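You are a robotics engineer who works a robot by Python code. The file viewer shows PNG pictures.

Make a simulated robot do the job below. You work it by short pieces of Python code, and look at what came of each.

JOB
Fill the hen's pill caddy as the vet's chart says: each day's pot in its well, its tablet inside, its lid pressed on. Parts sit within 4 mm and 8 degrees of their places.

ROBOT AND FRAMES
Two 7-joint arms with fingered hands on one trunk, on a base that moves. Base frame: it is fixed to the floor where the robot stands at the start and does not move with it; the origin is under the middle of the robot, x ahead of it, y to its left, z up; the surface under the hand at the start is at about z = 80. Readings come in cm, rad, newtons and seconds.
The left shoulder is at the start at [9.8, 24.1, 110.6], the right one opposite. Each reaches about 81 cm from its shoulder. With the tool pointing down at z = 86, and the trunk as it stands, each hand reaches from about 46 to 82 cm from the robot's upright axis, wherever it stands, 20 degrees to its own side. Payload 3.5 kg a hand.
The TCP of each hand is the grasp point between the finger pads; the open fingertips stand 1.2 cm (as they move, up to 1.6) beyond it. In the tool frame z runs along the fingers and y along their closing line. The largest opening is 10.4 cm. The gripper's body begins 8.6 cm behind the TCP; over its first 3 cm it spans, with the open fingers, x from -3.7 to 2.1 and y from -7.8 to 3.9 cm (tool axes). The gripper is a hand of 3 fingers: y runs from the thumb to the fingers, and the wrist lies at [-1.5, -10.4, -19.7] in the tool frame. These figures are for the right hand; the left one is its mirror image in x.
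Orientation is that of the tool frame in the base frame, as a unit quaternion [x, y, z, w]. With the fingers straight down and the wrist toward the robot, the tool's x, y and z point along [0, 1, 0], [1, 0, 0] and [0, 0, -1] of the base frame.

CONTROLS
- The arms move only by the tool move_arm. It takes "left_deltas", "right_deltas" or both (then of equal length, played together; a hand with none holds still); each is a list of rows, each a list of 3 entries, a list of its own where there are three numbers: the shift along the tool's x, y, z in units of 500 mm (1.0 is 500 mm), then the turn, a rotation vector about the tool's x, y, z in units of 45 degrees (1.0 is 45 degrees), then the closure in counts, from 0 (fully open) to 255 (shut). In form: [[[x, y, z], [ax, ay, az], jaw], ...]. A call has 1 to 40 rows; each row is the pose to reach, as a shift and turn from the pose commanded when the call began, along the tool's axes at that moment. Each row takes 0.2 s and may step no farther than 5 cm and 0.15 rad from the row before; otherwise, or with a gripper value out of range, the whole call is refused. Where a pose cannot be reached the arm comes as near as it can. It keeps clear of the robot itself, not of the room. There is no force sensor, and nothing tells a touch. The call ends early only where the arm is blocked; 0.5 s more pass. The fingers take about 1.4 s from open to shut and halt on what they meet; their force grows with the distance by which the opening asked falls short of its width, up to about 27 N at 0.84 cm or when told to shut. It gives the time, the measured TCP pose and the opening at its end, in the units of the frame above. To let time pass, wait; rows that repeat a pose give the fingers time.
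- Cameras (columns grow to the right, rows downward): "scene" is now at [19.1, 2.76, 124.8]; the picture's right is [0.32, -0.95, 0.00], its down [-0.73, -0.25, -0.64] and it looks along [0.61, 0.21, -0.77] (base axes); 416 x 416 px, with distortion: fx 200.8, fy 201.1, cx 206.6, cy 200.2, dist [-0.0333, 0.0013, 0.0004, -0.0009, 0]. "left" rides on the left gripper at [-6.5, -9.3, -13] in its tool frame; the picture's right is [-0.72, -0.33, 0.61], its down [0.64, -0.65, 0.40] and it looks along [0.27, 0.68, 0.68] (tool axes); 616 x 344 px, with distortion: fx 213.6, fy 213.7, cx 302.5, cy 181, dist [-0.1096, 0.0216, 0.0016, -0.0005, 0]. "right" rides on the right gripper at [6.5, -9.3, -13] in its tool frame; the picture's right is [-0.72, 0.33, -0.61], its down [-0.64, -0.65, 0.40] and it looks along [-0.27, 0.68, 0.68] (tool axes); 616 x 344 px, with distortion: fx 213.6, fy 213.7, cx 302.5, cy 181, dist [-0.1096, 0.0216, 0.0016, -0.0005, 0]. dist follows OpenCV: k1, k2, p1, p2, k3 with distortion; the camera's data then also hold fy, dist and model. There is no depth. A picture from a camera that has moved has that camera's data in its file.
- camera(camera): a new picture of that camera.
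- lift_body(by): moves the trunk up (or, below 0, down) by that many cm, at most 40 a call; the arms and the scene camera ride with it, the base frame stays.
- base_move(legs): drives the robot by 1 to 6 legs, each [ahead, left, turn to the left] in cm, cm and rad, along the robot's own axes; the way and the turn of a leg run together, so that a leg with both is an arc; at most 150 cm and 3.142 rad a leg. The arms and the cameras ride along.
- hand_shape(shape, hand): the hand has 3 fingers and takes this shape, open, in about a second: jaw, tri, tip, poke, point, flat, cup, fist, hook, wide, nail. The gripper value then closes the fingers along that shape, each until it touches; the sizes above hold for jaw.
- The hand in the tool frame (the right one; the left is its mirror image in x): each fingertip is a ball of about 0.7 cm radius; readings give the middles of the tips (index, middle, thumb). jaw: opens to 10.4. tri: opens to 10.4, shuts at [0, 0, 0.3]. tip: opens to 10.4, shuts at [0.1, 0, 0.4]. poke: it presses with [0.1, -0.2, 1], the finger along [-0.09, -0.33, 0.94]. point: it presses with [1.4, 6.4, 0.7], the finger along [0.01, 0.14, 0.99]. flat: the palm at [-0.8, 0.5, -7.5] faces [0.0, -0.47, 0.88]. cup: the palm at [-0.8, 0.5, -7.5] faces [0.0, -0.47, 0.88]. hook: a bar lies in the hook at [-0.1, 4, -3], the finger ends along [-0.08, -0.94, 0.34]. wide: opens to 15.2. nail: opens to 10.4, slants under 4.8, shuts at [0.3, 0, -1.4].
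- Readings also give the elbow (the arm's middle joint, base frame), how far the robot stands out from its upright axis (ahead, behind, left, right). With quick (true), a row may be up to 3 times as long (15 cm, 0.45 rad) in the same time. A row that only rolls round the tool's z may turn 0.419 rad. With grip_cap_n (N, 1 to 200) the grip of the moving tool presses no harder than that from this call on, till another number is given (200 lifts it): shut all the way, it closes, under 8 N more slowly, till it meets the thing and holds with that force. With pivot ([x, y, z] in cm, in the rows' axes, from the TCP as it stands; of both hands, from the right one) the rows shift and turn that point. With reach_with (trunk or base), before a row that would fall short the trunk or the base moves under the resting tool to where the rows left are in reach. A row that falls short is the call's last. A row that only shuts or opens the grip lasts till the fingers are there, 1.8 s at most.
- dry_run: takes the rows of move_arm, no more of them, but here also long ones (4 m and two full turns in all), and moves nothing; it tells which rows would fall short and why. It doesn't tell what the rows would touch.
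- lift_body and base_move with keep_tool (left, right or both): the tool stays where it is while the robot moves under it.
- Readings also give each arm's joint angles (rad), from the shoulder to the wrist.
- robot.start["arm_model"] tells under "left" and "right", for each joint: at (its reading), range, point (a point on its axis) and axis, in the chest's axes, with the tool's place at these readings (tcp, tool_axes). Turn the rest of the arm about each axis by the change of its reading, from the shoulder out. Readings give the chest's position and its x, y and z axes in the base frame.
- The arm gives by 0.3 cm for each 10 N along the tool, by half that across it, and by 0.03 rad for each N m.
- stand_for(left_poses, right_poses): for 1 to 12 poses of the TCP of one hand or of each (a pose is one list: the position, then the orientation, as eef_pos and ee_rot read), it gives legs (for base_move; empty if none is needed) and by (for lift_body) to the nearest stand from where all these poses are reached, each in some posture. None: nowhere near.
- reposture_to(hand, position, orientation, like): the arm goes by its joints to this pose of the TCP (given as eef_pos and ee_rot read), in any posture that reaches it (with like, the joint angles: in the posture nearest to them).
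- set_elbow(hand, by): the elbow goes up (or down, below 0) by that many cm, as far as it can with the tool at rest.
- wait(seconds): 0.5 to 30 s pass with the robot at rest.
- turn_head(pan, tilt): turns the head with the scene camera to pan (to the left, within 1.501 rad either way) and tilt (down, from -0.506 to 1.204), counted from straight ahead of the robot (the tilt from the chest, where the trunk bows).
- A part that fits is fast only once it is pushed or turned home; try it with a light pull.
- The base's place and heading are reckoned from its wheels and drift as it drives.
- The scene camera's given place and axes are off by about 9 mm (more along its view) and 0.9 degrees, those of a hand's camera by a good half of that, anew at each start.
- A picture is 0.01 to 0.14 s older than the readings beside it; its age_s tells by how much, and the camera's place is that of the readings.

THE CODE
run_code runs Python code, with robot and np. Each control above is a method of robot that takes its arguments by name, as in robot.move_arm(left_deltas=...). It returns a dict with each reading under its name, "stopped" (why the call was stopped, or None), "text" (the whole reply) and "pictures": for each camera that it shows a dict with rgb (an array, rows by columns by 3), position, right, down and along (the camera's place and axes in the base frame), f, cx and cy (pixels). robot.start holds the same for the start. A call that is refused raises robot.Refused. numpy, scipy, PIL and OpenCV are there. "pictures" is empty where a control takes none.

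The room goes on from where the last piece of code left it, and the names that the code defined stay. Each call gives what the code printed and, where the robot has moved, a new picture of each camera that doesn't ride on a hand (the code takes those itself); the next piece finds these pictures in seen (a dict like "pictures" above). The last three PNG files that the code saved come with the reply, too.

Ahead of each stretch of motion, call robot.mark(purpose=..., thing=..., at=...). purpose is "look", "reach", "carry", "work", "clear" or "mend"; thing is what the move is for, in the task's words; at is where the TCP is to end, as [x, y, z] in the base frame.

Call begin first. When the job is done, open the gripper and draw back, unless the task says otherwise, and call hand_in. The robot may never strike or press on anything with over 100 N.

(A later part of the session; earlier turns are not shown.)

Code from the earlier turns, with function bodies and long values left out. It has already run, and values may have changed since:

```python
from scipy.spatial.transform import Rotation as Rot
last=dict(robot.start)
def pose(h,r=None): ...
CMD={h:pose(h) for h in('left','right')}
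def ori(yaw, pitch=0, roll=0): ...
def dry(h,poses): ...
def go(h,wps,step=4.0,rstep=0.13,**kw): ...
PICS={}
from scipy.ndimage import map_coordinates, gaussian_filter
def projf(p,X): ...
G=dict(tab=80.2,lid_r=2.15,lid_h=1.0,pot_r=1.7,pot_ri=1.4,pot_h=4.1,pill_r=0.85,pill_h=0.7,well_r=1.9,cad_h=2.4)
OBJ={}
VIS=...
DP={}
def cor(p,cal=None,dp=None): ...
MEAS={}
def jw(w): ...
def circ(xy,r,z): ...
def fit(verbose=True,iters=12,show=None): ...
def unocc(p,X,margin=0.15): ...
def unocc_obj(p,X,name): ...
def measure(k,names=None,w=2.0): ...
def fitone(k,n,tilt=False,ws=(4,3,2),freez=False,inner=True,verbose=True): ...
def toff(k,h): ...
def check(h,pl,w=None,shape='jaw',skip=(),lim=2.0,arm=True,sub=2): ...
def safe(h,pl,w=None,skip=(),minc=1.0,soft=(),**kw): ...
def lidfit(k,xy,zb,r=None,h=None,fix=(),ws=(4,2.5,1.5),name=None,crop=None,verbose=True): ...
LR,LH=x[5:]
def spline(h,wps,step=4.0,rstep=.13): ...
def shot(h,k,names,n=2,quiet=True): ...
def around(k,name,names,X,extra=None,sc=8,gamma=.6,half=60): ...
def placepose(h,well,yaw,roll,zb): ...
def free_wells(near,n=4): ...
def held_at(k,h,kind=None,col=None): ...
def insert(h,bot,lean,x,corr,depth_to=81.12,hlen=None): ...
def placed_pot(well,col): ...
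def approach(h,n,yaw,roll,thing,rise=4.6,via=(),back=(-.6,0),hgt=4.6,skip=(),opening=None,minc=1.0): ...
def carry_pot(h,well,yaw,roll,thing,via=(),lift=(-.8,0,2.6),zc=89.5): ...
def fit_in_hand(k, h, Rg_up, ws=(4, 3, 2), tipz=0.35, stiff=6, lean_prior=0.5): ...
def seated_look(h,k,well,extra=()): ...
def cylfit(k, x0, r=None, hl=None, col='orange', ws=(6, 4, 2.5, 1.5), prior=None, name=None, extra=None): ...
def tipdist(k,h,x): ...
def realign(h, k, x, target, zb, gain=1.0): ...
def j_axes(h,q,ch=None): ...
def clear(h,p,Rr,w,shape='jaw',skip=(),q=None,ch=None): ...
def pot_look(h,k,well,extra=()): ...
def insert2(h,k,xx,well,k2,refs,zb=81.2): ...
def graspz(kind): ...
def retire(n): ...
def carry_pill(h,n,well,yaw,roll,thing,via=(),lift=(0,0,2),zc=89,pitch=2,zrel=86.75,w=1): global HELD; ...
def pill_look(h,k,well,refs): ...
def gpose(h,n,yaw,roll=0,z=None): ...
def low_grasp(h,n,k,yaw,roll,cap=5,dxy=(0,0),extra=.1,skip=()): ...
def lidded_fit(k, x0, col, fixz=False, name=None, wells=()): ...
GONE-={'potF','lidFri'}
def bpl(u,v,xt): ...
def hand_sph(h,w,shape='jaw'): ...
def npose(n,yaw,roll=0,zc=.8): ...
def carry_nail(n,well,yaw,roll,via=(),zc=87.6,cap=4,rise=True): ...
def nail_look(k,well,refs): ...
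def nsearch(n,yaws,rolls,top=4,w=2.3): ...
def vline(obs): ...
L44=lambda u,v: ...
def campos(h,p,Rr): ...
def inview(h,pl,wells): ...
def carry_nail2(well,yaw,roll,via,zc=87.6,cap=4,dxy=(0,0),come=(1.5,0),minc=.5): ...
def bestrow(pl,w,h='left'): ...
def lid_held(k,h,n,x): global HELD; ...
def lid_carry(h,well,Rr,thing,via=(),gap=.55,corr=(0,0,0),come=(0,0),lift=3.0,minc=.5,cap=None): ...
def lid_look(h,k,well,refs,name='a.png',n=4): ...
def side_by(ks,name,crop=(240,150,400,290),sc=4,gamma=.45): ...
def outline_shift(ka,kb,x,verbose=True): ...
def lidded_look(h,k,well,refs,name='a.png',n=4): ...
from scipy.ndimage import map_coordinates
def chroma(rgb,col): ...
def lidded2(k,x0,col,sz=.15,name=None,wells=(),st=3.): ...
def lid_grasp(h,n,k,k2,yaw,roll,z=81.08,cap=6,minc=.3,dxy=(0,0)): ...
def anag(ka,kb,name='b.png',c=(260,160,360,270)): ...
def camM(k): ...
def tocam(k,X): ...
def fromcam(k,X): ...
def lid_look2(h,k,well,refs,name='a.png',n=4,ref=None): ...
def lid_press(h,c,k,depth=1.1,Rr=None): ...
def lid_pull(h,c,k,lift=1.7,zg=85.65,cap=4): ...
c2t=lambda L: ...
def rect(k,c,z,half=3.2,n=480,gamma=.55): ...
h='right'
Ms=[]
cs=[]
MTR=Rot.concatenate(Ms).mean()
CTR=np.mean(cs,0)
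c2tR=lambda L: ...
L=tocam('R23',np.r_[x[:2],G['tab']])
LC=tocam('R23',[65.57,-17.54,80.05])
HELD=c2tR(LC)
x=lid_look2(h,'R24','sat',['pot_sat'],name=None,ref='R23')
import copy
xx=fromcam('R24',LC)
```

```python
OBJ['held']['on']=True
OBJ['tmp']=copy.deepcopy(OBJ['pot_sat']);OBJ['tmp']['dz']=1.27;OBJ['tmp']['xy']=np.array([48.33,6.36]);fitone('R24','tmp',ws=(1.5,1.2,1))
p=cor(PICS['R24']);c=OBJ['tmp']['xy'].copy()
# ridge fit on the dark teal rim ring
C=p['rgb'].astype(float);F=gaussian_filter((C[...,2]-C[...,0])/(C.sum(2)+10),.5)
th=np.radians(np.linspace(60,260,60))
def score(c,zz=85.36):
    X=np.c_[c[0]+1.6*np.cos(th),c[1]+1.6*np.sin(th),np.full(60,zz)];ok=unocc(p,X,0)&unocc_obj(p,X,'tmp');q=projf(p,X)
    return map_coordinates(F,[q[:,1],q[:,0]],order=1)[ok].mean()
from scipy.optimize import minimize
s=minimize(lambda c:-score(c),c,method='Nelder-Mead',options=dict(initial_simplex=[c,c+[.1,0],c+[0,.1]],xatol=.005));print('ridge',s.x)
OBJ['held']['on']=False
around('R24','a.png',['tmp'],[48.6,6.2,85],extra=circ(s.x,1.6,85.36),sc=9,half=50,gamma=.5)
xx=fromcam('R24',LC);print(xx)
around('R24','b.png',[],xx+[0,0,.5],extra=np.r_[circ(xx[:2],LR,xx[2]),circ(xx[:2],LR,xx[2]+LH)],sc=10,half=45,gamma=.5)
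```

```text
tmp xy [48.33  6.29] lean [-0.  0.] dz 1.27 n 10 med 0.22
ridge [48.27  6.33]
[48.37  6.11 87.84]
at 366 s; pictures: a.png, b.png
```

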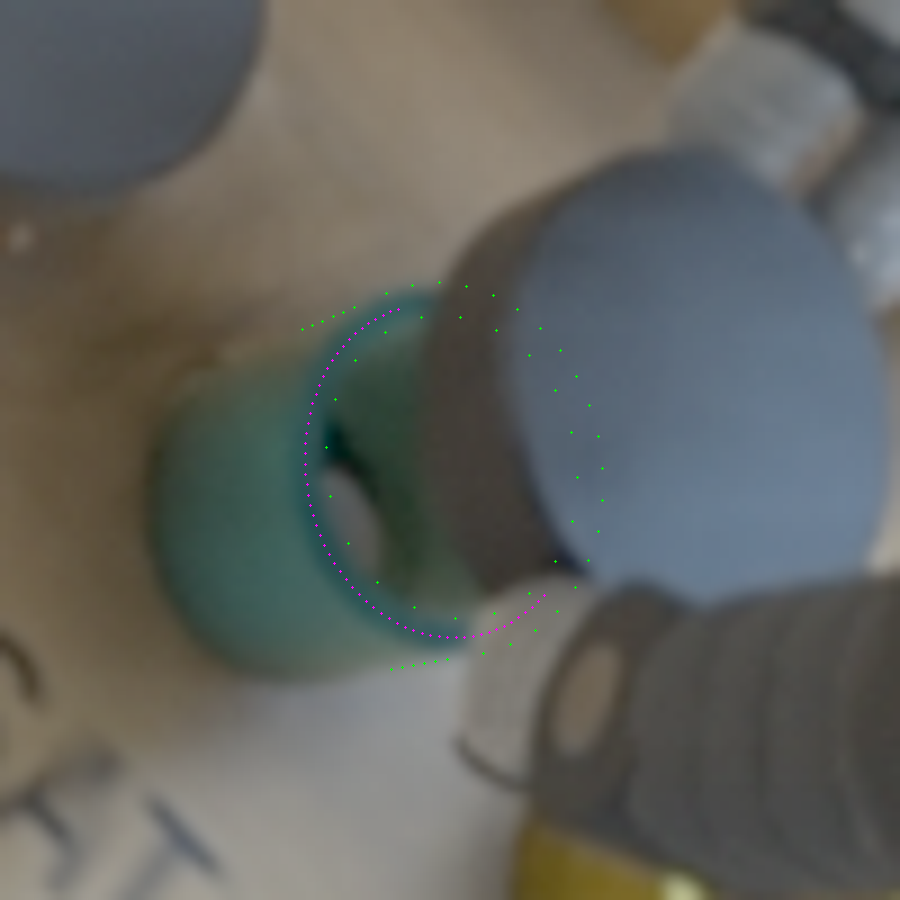

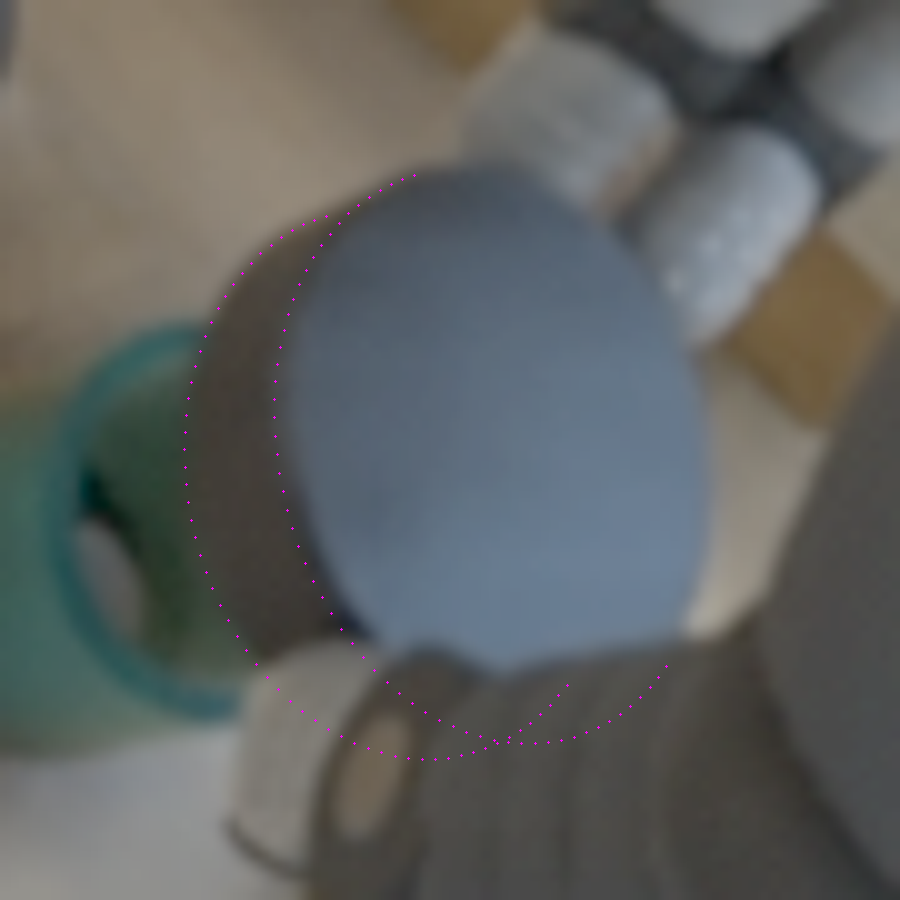

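```python
MEAS.pop(('R24','pot_sat'),None);OBJ.pop('tmp');
OBJ['rSun']=dict(copy.deepcopy(OBJ['pot_sun']),xy=np.array([47.77,.54]),dz=1.27)
OBJ['rFri']={'kind':'lid','xy':np.array([48.88,12.38]),'dz':4.36};OBJ['rThu']={'kind':'lid','xy':np.array([49.32,18.28]),'dz':4.3}
GONE.update(['rSun','rFri','rThu']);RR=['rSun','rFri','rThu']
LC=tocam('R24',[48.36,6.17,87.84]);PC=tocam('R24',[48.30,6.32,85.36])
VIS['R24']=RR;OBJ['held']['on']=True;measure('R24',w=2);fit(False,6);measure('R24',w=1.5);fit(False,6);OBJ['held']['on']=False
print({n:(OBJ[n]['xy'],len(MEAS['R24',n][0])) for n in RR},fromcam('R24',PC),fromcam('R24',LC),DP.get('R24'))
```

```text
{'rSun': (array([47.9 ,  0.49]), 20), 'rFri': (array([49.01, 12.37]), 32), 'rThu': (array([49.46, 18.29]), 33)} [48.41  6.32 85.43] [48.47  6.17 87.91] [ 0.01 -0.01 -0.01  0.    0.    0.  ]
at 366 s; pictures: none, as the robot has not moved
```

```python
from contextlib import contextmanager
@contextmanager
def hidden(ns):
    add_=[n for n in ns if n not in GONE];GONE.update(add_)
    try: yield
    finally: GONE.difference_update(add_)
DUP=['pot_sun','potF','lidFri','pot_thu','lid_thu','pot_sat']
with hidden(DUP):
    OBJ['held']['on']=True;measure('R24',w=1.5);fit(False,6);p=cor(PICS['R24']);c=np.array([48.45,6.3])
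    s=minimize(lambda c:-score(c),c,method='Nelder-Mead',options=dict(initial_simplex=[c,c+[.1,0],c+[0,.1]],xatol=.005));OBJ['held']['on']=False
print({n:(OBJ[n]['xy'],len(MEAS['R24',n][0])) for n in RR},'ridge',s.x,fromcam('R24',PC),fromcam('R24',LC))
PSAT=s.x+[.02,-.02]
def lid_lookR(k,c,refs,name='a.png',ref=None,n=4):
    h='right';x0=pose(h)[0]+pose(h)[1].apply(HELD);OBJ['held']['on']=True;OBJ['held']['xy']=x0[:2].copy();OBJ['held']['dz']=x0[2]-G['tab']
    with hidden(DUP): shot(h,k,refs,n=n)
    OBJ['held']['on']=False;x=fromcam(k,LC)
    print('lid',x,'kin',x0,'pot',c,'corr',c-x[:2],'gap',round(x[2]-85.36,2),'w',last[h+'_gripper_width'])
    around(k,name,refs,np.r_[c,85],extra=np.r_[circ(x[:2],LR,x[2]),circ(c,1.76,85.36),circ(c,1.8,82.5)],sc=4,half=120,gamma=.5)
    if ref: anag(ref,k,c=(240,190,340,300))
    return x
xx=fromcam('R24',LC);d=PSAT-xx[:2];print(d)
r=go(h,[(CMD[h][0]+np.r_[d,-1.8],None,None,.9)])
x=lid_lookR('R25',PSAT,RR)
```

```text
{'rSun': (array([47.91,  0.49]), 26), 'rFri': (array([49.01, 12.37]), 36), 'rThu': (array([49.45, 18.29]), 38)} ridge [48.39  6.31] [48.41  6.32 85.43] [48.46  6.16 87.91]
[-0.06  0.13]
right t 366.9 at [49.17  6.63 87.33] err [-0.07  0.13  0.07] rot 0.2 w 3.41 stop None
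R25 dp [ 0.03  0.04 -0.05] [-0.06  0.04 -0.09] {'rSun': 23, 'rFri': 37, 'rThu': 35}
lid [48.49  6.45 86.  ] kin [48.44  6.39 85.99] pot [48.41  6.29] corr [-0.09 -0.16] gap 0.64 w 3.41
at 367 s; pictures: scene, a.png
```

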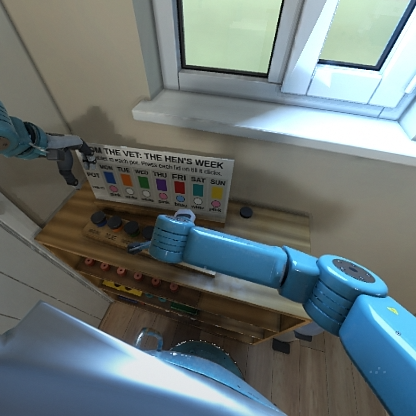

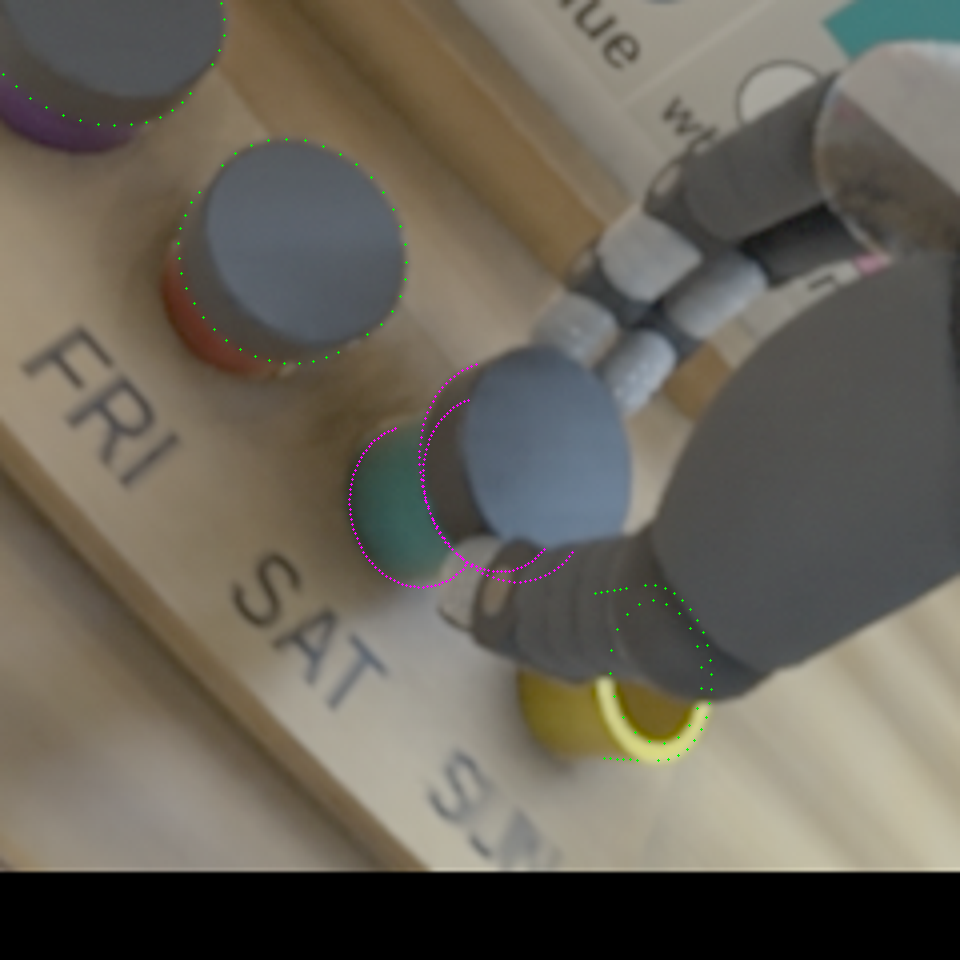

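```python
def ridge_sat():
    global p
    with hidden(DUP):
        xx=fromcam('R24',LC);OBJ['held']['xy']=xx[:2];OBJ['held']['dz']=xx[2]-G['tab'];OBJ['held']['on']=True;p=cor(PICS['R24']);c=np.array([48.4,6.3])
        s=minimize(lambda c:-score(c),c,method='Nelder-Mead',options=dict(initial_simplex=[c,c+[.1,0],c+[0,.1]],xatol=.005));OBJ['held']['on']=False
    return s.x+[.02,-.02]
PSAT=ridge_sat();d=PSAT-fromcam('R25',LC)[:2];print(PSAT,d)
r=go(h,[(CMD[h][0]+np.r_[d*.8,-.33],None,None)])
x=lid_lookR('R26',PSAT,RR);print(ridge_sat())
```

```text
[48.47  6.36] [-0.02 -0.09]
right t 367.3 at [49.12  6.35 86.97] err [-0.11 -0.07  0.04] rot 0.1 w 3.41 stop None
R26 dp [-0.03 -0.08  0.  ] [ 0.1  -0.02  0.01] {'rSun': 22, 'rFri': 38, 'rThu': 35}
lid [48.5   6.29 85.66] kin [48.4   6.11 85.63] pot [48.47  6.36] corr [-0.03  0.07] gap 0.3 w 3.41
[48.45  6.31]
at 367 s; pictures: scene, a.png
```

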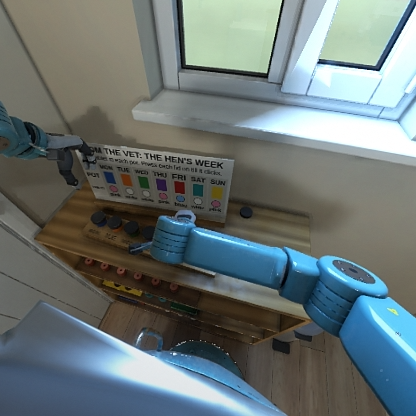

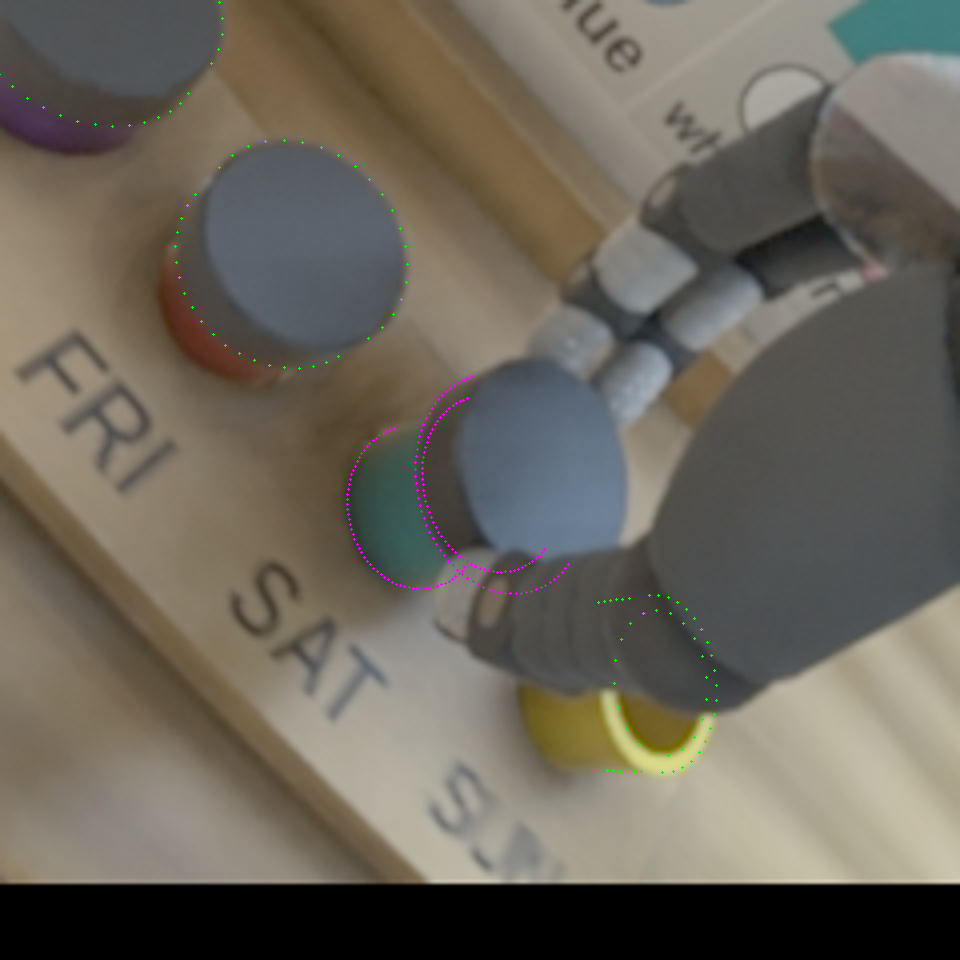

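```python
r=go(h,[(CMD[h][0]+[-.03,0,-.72],None,None,.36)])
x=lid_lookR('R27',PSAT,RR,ref='R26');print(ridge_sat())
```

```text
right t 368.2 at [49.13  6.5  86.4 ] err [-0.07  0.08  0.19] rot 0.1 w 3.43 stop None
R27 dp [ 0.04 -0.03  0.01] [ 0.03  0.07 -0.03] {'rSun': 21, 'rFri': 39, 'rThu': 38}
lid [48.42  6.26 84.89] kin [48.41  6.26 85.06] pot [48.47  6.36] corr [0.05 0.1 ] gap -0.47 w 3.43
[48.42  6.31]
at 368 s; pictures: scene, a.png, b.png
```

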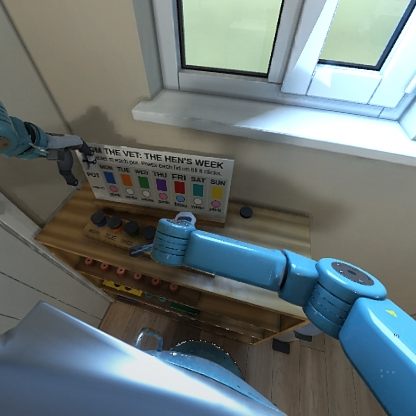

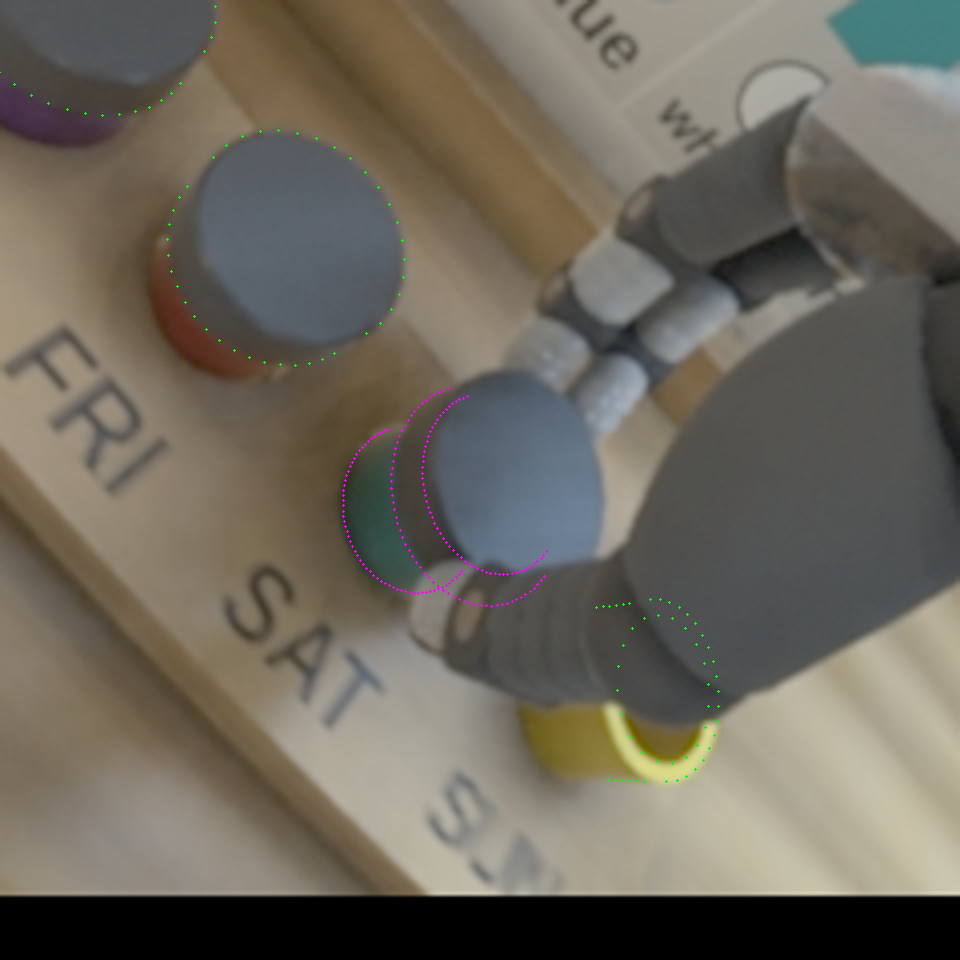

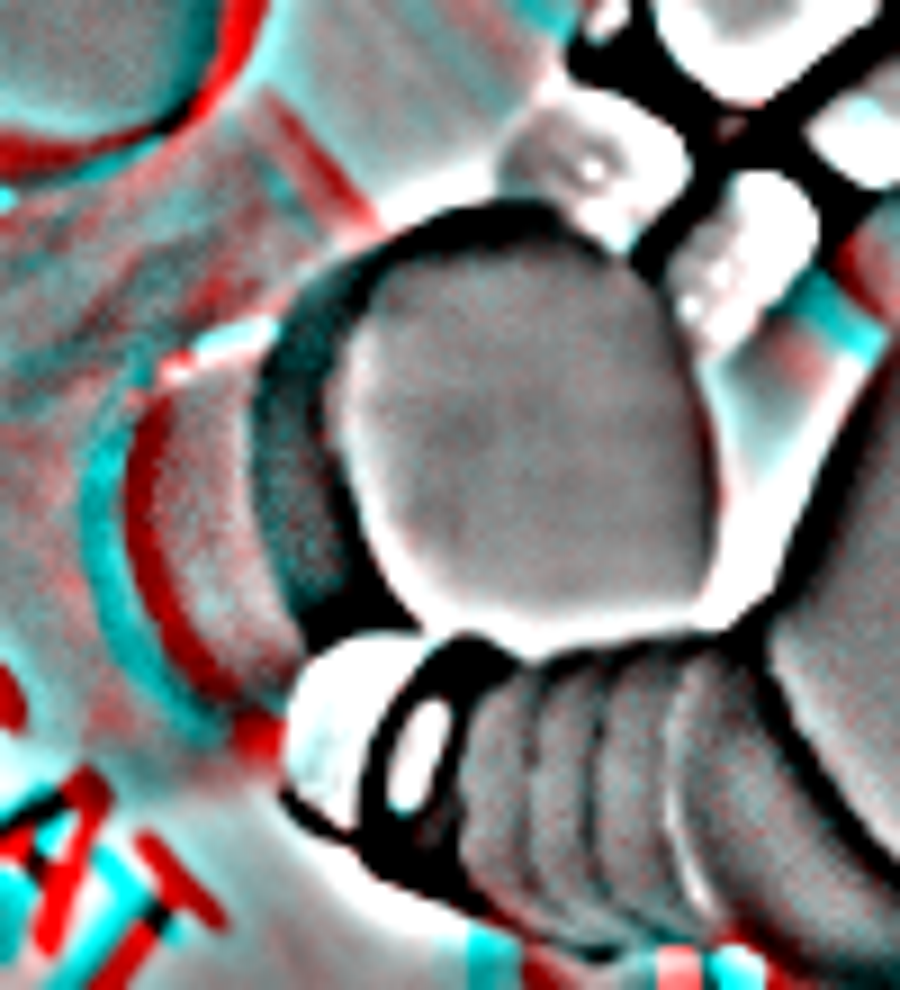

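```python
robot.mark(purpose='work',thing='lid (Saturday)',at=[48.4,6.4,86.9])
r=go(h,[(CMD[h][0]+[0,0,-.25],None,None),(None,None,jw(6.6))]);print(r['right_fingertips'])
r=go(h,[(np.r_[CMD[h][0][:2]+[-.35,-.05],86.9],None,None,1.0),(np.r_[CMD[h][0][:2]+[-.7,-.1],87.55],ori(8,1.2,0),None,1.0)])
def lidded_lookR(k,c,refs,name='a.png',n=4):
    OBJ['held']['on']=False
    with hidden(DUP): shot('right',k,refs,n=n)
    xa=lidfit(k,c,84.45,LR,LH,fix=(2,));xb=lidfit(k,c,84.45,LR,LH,fix=());print('toff',toff(k,'right'))
    around(k,name,refs,np.r_[c,84.5],extra=np.r_[circ(xa[:2],LR,xa[2]),circ(xa[:2],LR,xa[2]+LH)],sc=5,half=100,gamma=.5);return xa,xb
xa,xb=lidded_lookR('R28',PSAT,RR)
```

```text
right t 369.8 at [49.13  6.39 86.03] err [-0.07 -0.03  0.07] rot 0.1 w 6.6 stop None
[[0.61, 3.96, 0.37], [-1.08, 3.93, 0.4], [-0.02, -4.3, 0.32]]
right t 370.7 at [48.4   6.34 87.59] err [-0.1   0.02  0.04] rot 0.3 w 6.69 stop None
R28 dp [0.02 0.05 0.01] [-0.08  0.08 -0.02] {'rSun': 2, 'rFri': 39, 'rThu': 37}
R28 bottom centre [48.39  6.27 84.45] tilt deg [ 2.29 -0.22] r,h [2.14 1.32] n [35, 29, 33] med 0.13
R28 bottom centre [48.58  6.16 84.14] tilt deg [ 2.1  -0.18] r,h [2.18 1.36] n [35, 29, 34] med 0.13
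toff [-0.11 -0.07  0.03]
at 371 s; pictures: scene, a.png
```

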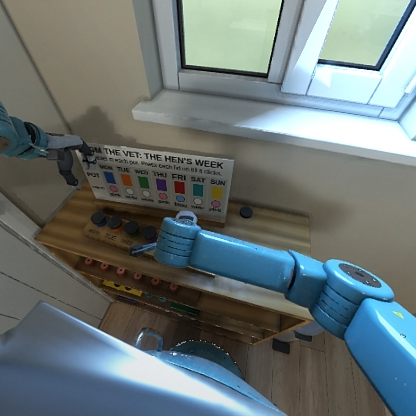

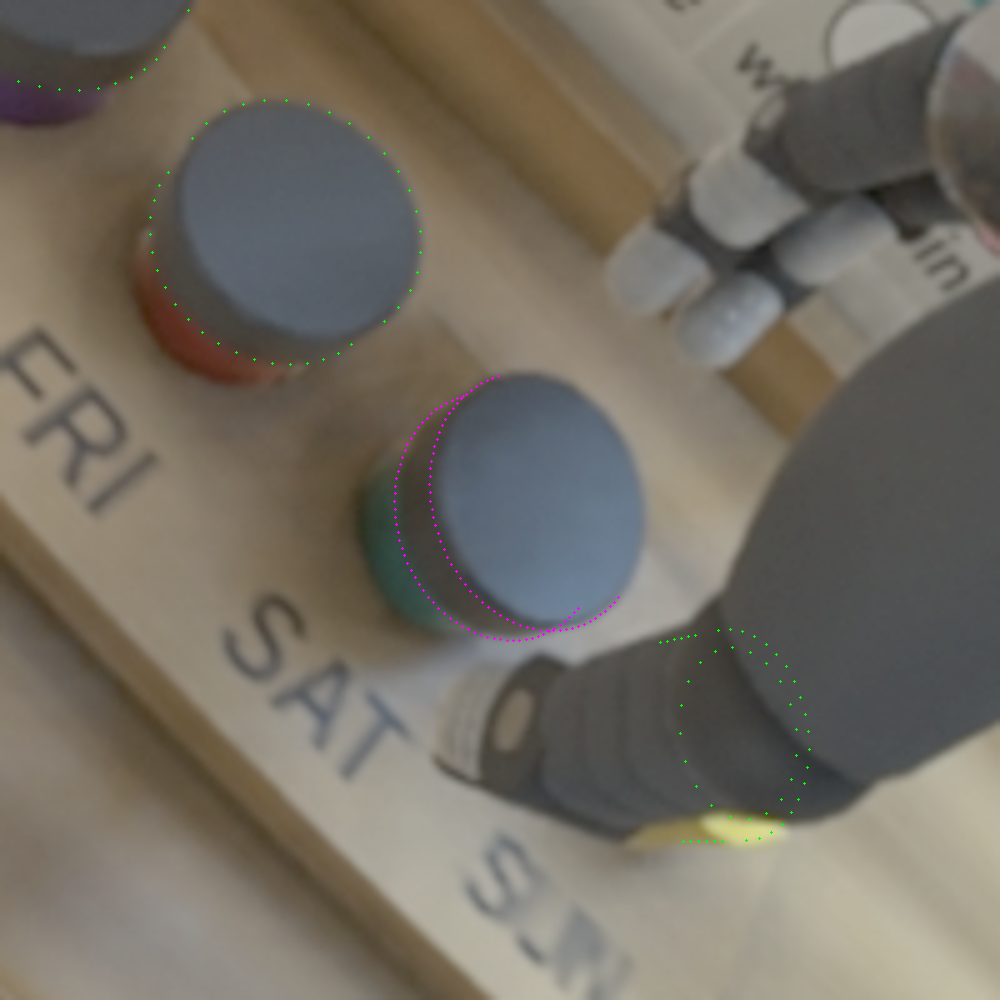

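```python
c=[48.43,6.29];p_=lid_press(h,c,'R28')
shot(h,'R29',[],n=2);around('R29','b.png',[],np.r_[c,84.5],sc=5,half=70,gamma=.5)
pg,pa=lid_pull(h,c,'R28',lift=2.1)
with hidden(DUP): shot(h,'R30',['rFri','rThu'],n=4)
x=lidded2('R30',[c[0],c[1],G['tab']+1.22+1.95,0,0],'teal',name='a.png',wells=['sat']);print(OBJ['sat']['xy'],toff('R30',h))
```

```text
right t 374.1 at [48.14  6.55 86.83] err [-0.28  0.04  1.03] rot 0.5 w 0.4 stop None
[[0.59, 0.92, 0.39], [-1.12, 0.73, 0.29], [-0.07, -0.95, 0.27]] [48.4   6.39 86.52]
right t 376.4 at [48.48  6.85 85.63] err [-0.19  0.02 -0.02] rot 0.3 w 5.27 stop None
right t 377.7 at [48.51  6.85 85.68] err [-0.16  0.02  0.03] rot 0.3 w 3.7 stop None
right t 379.0 at [48.56  6.76 87.76] err [-0.11 -0.07  0.01] rot 0.4 w 3.48 stop None
rose [ 0.05 -0.09  2.08]
R30 dp [ 0.02 -0.02 -0.04] [0.05 0.04 0.01] {'rFri': 37, 'rThu': 36}
pot bottom [48.37  6.37 83.19] tilt [ 0.47 -0.6 ] top [48.41  6.32 87.76] n 32 30 med 0.23
[48.55  6.2 ] [-0.1  -0.06  0.07]
at 379 s; pictures: scene, b.png, a.png
```

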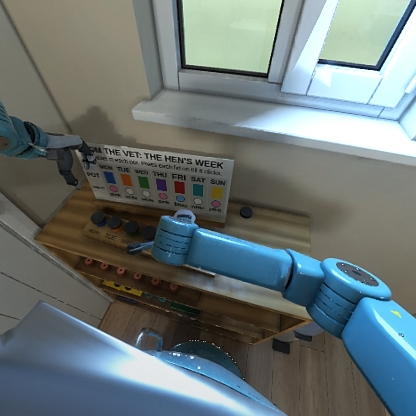

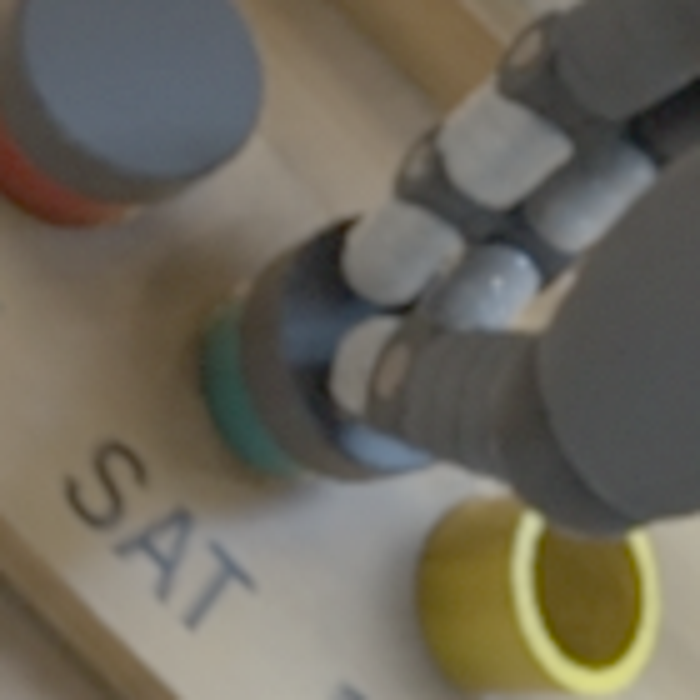

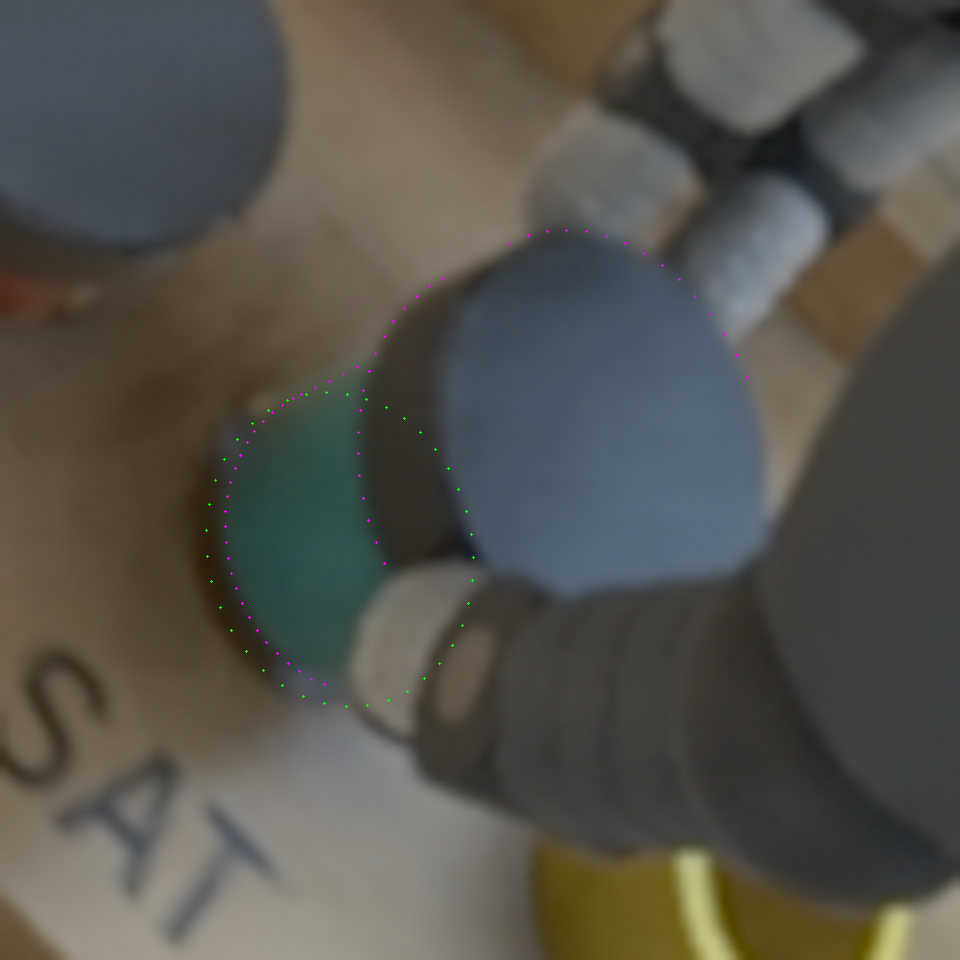

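```python
r=go(h,[(pg+[.03,-.06,1.5],None,None),(pg+[.03,-.06,.7],None,None,.4)])
with hidden(DUP): shot(h,'R31',['rFri','rThu'],n=3)
around('R31','a.png',[],[48.4,6.3,84.5],sc=6,half=80,gamma=.5);anag('R30','R31',c=(240,180,340,290))
GONE.add('held');hr='right'
OBJ['lid_sat']={'kind':'lid','xy':np.array([48.55,6.2]),'dz':4.4}
```

```text
right t 380.1 at [48.6   6.7  86.39] err [-0.1  -0.07  0.04] rot 0.3 w 3.6 stop None
R31 dp [ 0.    0.02 -0.01] [-0.04  0.02 -0.03] {'rFri': 39, 'rThu': 38}
at 380 s; pictures: scene, a.png, b.png
```

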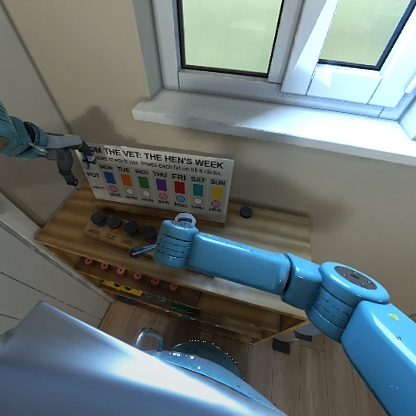

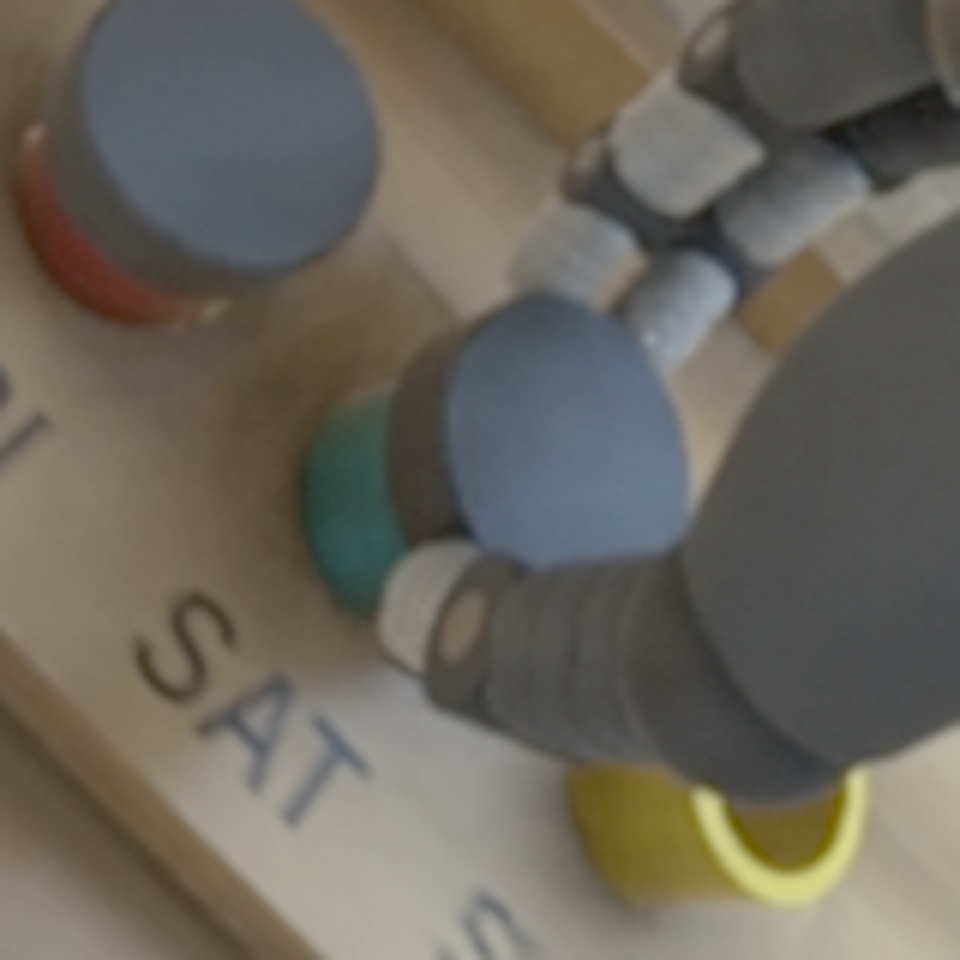

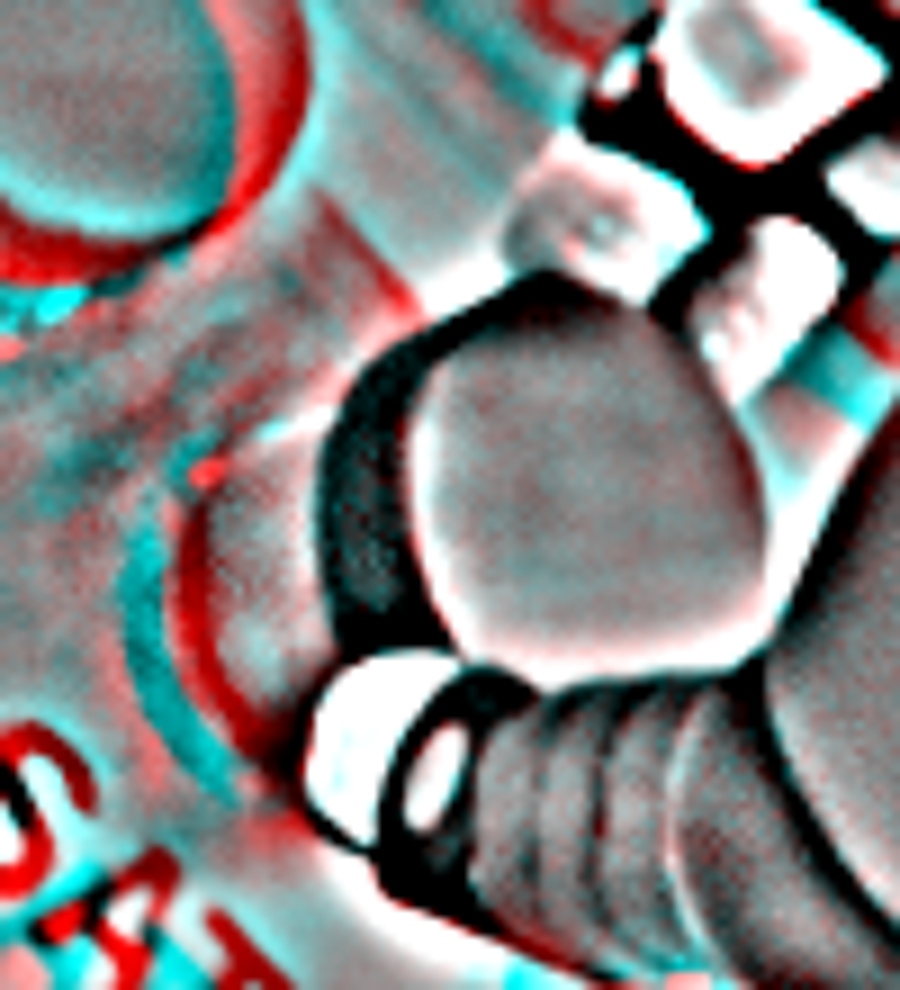

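```python
r=go(h,[(pg+[.05,-.06,.08],None,None,.4)])
robot.mark(purpose='clear',thing='lid (Saturday)',at=list(pg+[0,0,2.4]))
r=go(h,[(None,None,jw(5.6))])
yaw,roll=65,-5
g,Rg=gpose(h,'lidC',yaw,roll,z=81.1);pre=g+[-.3,0,3.2]
pl=spline(h,[(CMD[h][0]+[0,0,2.5],None,None,1.5),([53,-5,89],ori(22,1.2,-1)),([61,-12,87.5],ori(50,1.2,-4)),(pre+[-1.2,-.8,1.4],Rg,None,2.5),(pre,Rg,None,1.8)])
check(h,pl,skip=['table'],lim=3);print(dry(h,[(x[0],x[1]) for x in pl]+[(g,Rg)]))
for i,x_ in enumerate(pl): print(i,x_[0],campos(h,x_[0],x_[1]))
```

```text
right t 380.9 at [48.61  6.75 85.67] err [-0.11 -0.02 -0.06] rot 0.3 w 3.6 stop None
right t 382.3 at [48.62  6.75 85.69] err [-0.1  -0.02 -0.04] rot 0.3 w 5.45 stop None
right 14 rows; ikerr 0.01 q [ 1.22  0.13 -1.37  0.9   1.47 -0.79 -0.69] {'lid_sat': (0.4, 'thumb', 0), 'pot_sat': (0.8, 'thumb', 0), 'wall': (1.6, 'finger', 13), 'board': (2.0, 'finger', 7), 'pot_sun': (2.1, 'thumb', 3), 'caddy': (2.3, 'thumb', 0), 'lidC': (2.4, 'thumb', 13), 'lidFri': (2.4, 'finger', 0), 'foot': (2.8, 'finger', 13), 'sill': (2.9, 'j6', 11), 'potF': (2.9, 'finger', 0)}
every row is in reach
right fingertips at the last pose, as now bent (base frame): [[68.0, -6.0, 80.7], [69.5, -6.7, 80.9], [65.5, -12.7, 80.8]]
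0 [48.72  6.77 86.27] [38.34 11.87 99.07]
1 [48.75  6.7  87.55] [ 38.36  11.8  100.35]
2 [49.39  4.94 88.33] [ 38.81   9.68 101.11]
3 [50.63  1.53 88.57] [ 39.72   5.57 101.32]
4 [51.88 -1.93 88.8 ] [ 40.7    1.38 101.51]
5 [53.31 -4.97 88.88] [ 41.85  -2.53 101.55]
6 [55.19 -6.92 88.59] [ 43.43  -5.68 101.15]
7 [57.17 -8.65 88.22] [ 45.24  -8.7  100.69]
8 [ 59.14 -10.37  87.85] [ 47.2  -11.73 100.23]
9 [ 61.13 -11.57  87.39] [ 49.34 -14.24  99.71]
10 [ 63.2  -11.17  86.67] [ 51.72 -15.15  98.92]
11 [ 65.16 -10.4   85.84] [ 54.09 -15.52  98.04]
12 [66.42 -9.72 84.82] [ 55.5  -15.19  97.01]
13 [66.83 -9.45 84.35] [ 55.9  -14.92  96.54]
at 382 s; pictures: scene
```

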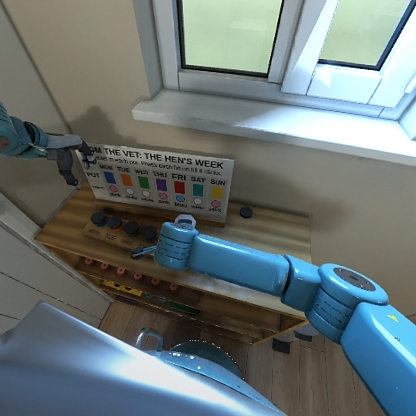

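```python
robot.mark(purpose='reach',thing='lid (Sunday)',at=list(g))
r=safe(h,pl,skip=['table'],minc=1.2);print(r['right_joint angles'],r['right_fingertips'])
shot(h,'R32',['lidC']);print(toff('R32',h),OBJ['lidC']['xy'])
around('R32','a.png',['lidC'],[67.3,-9.6,80.5],sc=5,half=100)
xa=lidfit('R32',OBJ['lidC']['xy'],80.0,LR,LH,fix=(2,))
```

```text
right 14 rows; ikerr 0.01 q [ 1.22  0.13 -1.37  0.9   1.47 -0.79 -0.69] {'lid_sat': (0.4, 'thumb', 0), 'pot_sat': (0.8, 'thumb', 0), 'wall': (1.6, 'finger', 13)}
right t 385.5 at [66.7  -9.37 84.38] err [-0.13  0.08  0.03] rot 0.5 w 5.43 stop None
[1.25, 0.136, -1.433, 0.897, 1.534, -0.761, -0.688] [[0.61, 3.52, 0.36], [-1.06, 3.52, 0.46], [-0.03, -3.65, 0.31]]
R32 dp [0.02 0.   0.01] [-0.    0.03 -0.01] {'lidC': 30}
[-0.1   0.08  0.03] [67.33 -9.6 ]
R32 bottom centre [67.32 -9.59 80.  ] tilt deg [ 1.17 -1.52] r,h [2.18 1.17] n [28, 24, 30] med 0.12
at 385 s; pictures: scene, a.png
```

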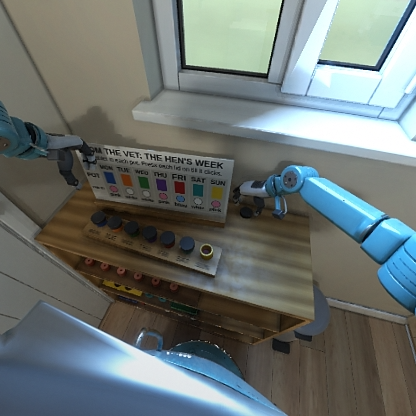

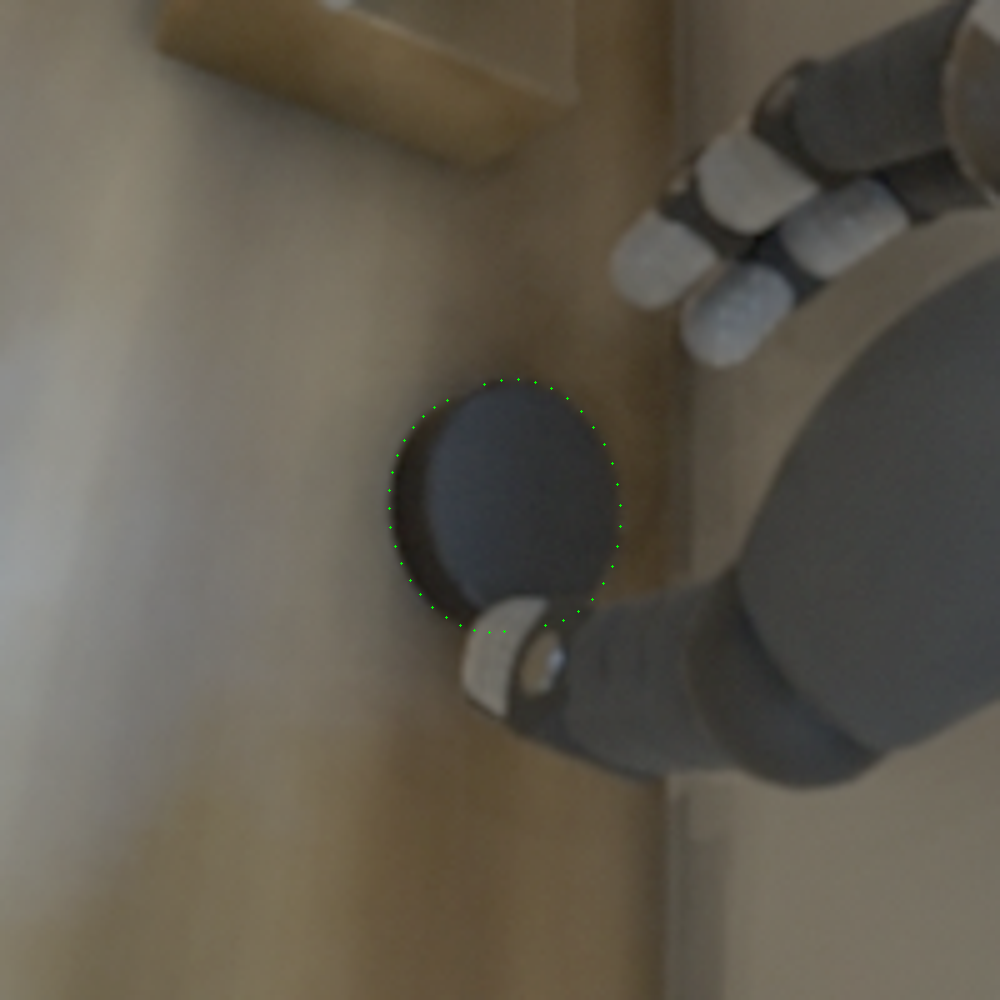

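```python
x=lid_grasp(h,'lidC','R32','R33',65,-5,z=81.12)
L=tocam('R33',np.r_[x[:2],G['tab']]);print(L,c2tR(L))
```

```text
right 3 rows; ikerr 0.0 q [ 1.2   0.06 -1.4   0.73  1.58 -0.73 -0.84] {'wall': (1.2, 'finger', 0)}
right t 386.4 at [67.1  -9.62 81.33] err [-0.12 -0.08  0.16] rot 0.5 w 5.45 stop None
[[ 68.06  -6.18  81.01]
 [ 69.58  -6.88  81.04]
 [ 65.62 -12.95  80.94]]
right t 387.9 at [67.12 -9.66 81.33] err [-0.1  -0.12  0.16] rot 0.4 w 3.47 stop None
[[0.57, 2.2, 0.33], [-1.13, 2.27, 0.33], [0.0, -3.02, 0.28]]
R33 bottom centre [66.95 -9.73 80.05] tilt deg [ 3.62 -8.94] r,h [2.18 1.17] n [17, 19, 16] med 0.31
R33 bottom centre [67.   -9.86 79.97] tilt deg [0.13 0.1 ] r,h [2.18 1.17] n [11, 18, 13] med 0.47
R33 bottom centre [66.96 -9.7  79.97] tilt deg [ 4.8  -9.84] r,h [2.18 1.17] n [16, 17, 17] med 0.41
[67.12 -9.66 81.33] [ 0.24 -0.13  1.34]
[-0.96  4.3  17.36] [ 0.22 -0.08  1.31]
at 388 s; pictures: scene, a.png
```

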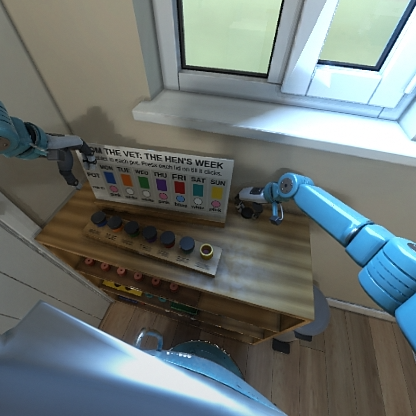

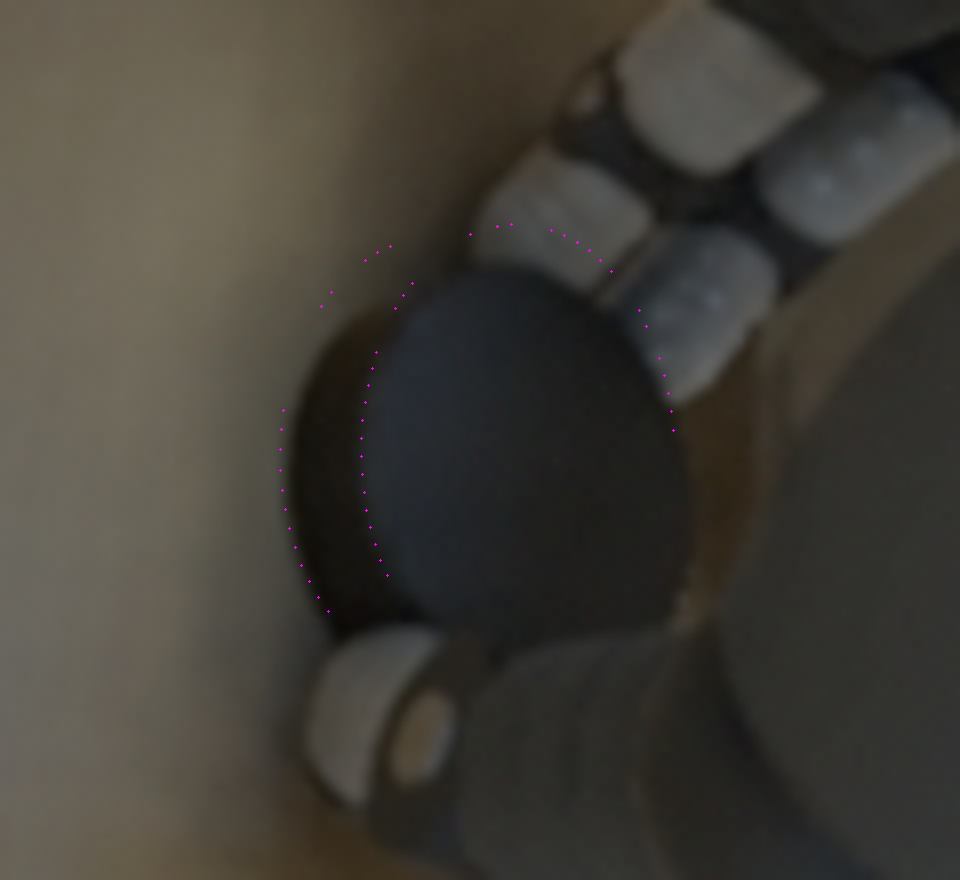

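```python
x=lidfit('R33',np.array([67.1,-10.15]),80.0,LR,LH,fix=(2,),ws=(3,2,1.5),name='a.png')
x2=lidfit('R33',x[:2],80.0,LR,LH,fix=(),ws=(2,1.5))
L=tocam('R33',np.r_[x[:2],80.0]);print(L,c2tR(L));anag('R23','R33',c=(240,180,340,290))
```

```text
R33 bottom centre [ 67.13 -10.2   80.  ] tilt deg [0.   0.17] r,h [2.18 1.17] n [21, 16, 24] med 0.12
R33 bottom centre [ 67.1  -10.23  80.05] tilt deg [-0.09  0.88] r,h [2.18 1.17] n [21, 16, 24] med 0.11
[-0.81  4.78 17.19] [-0.14 -0.46  1.31]
at 388 s; pictures: a.png, b.png
```

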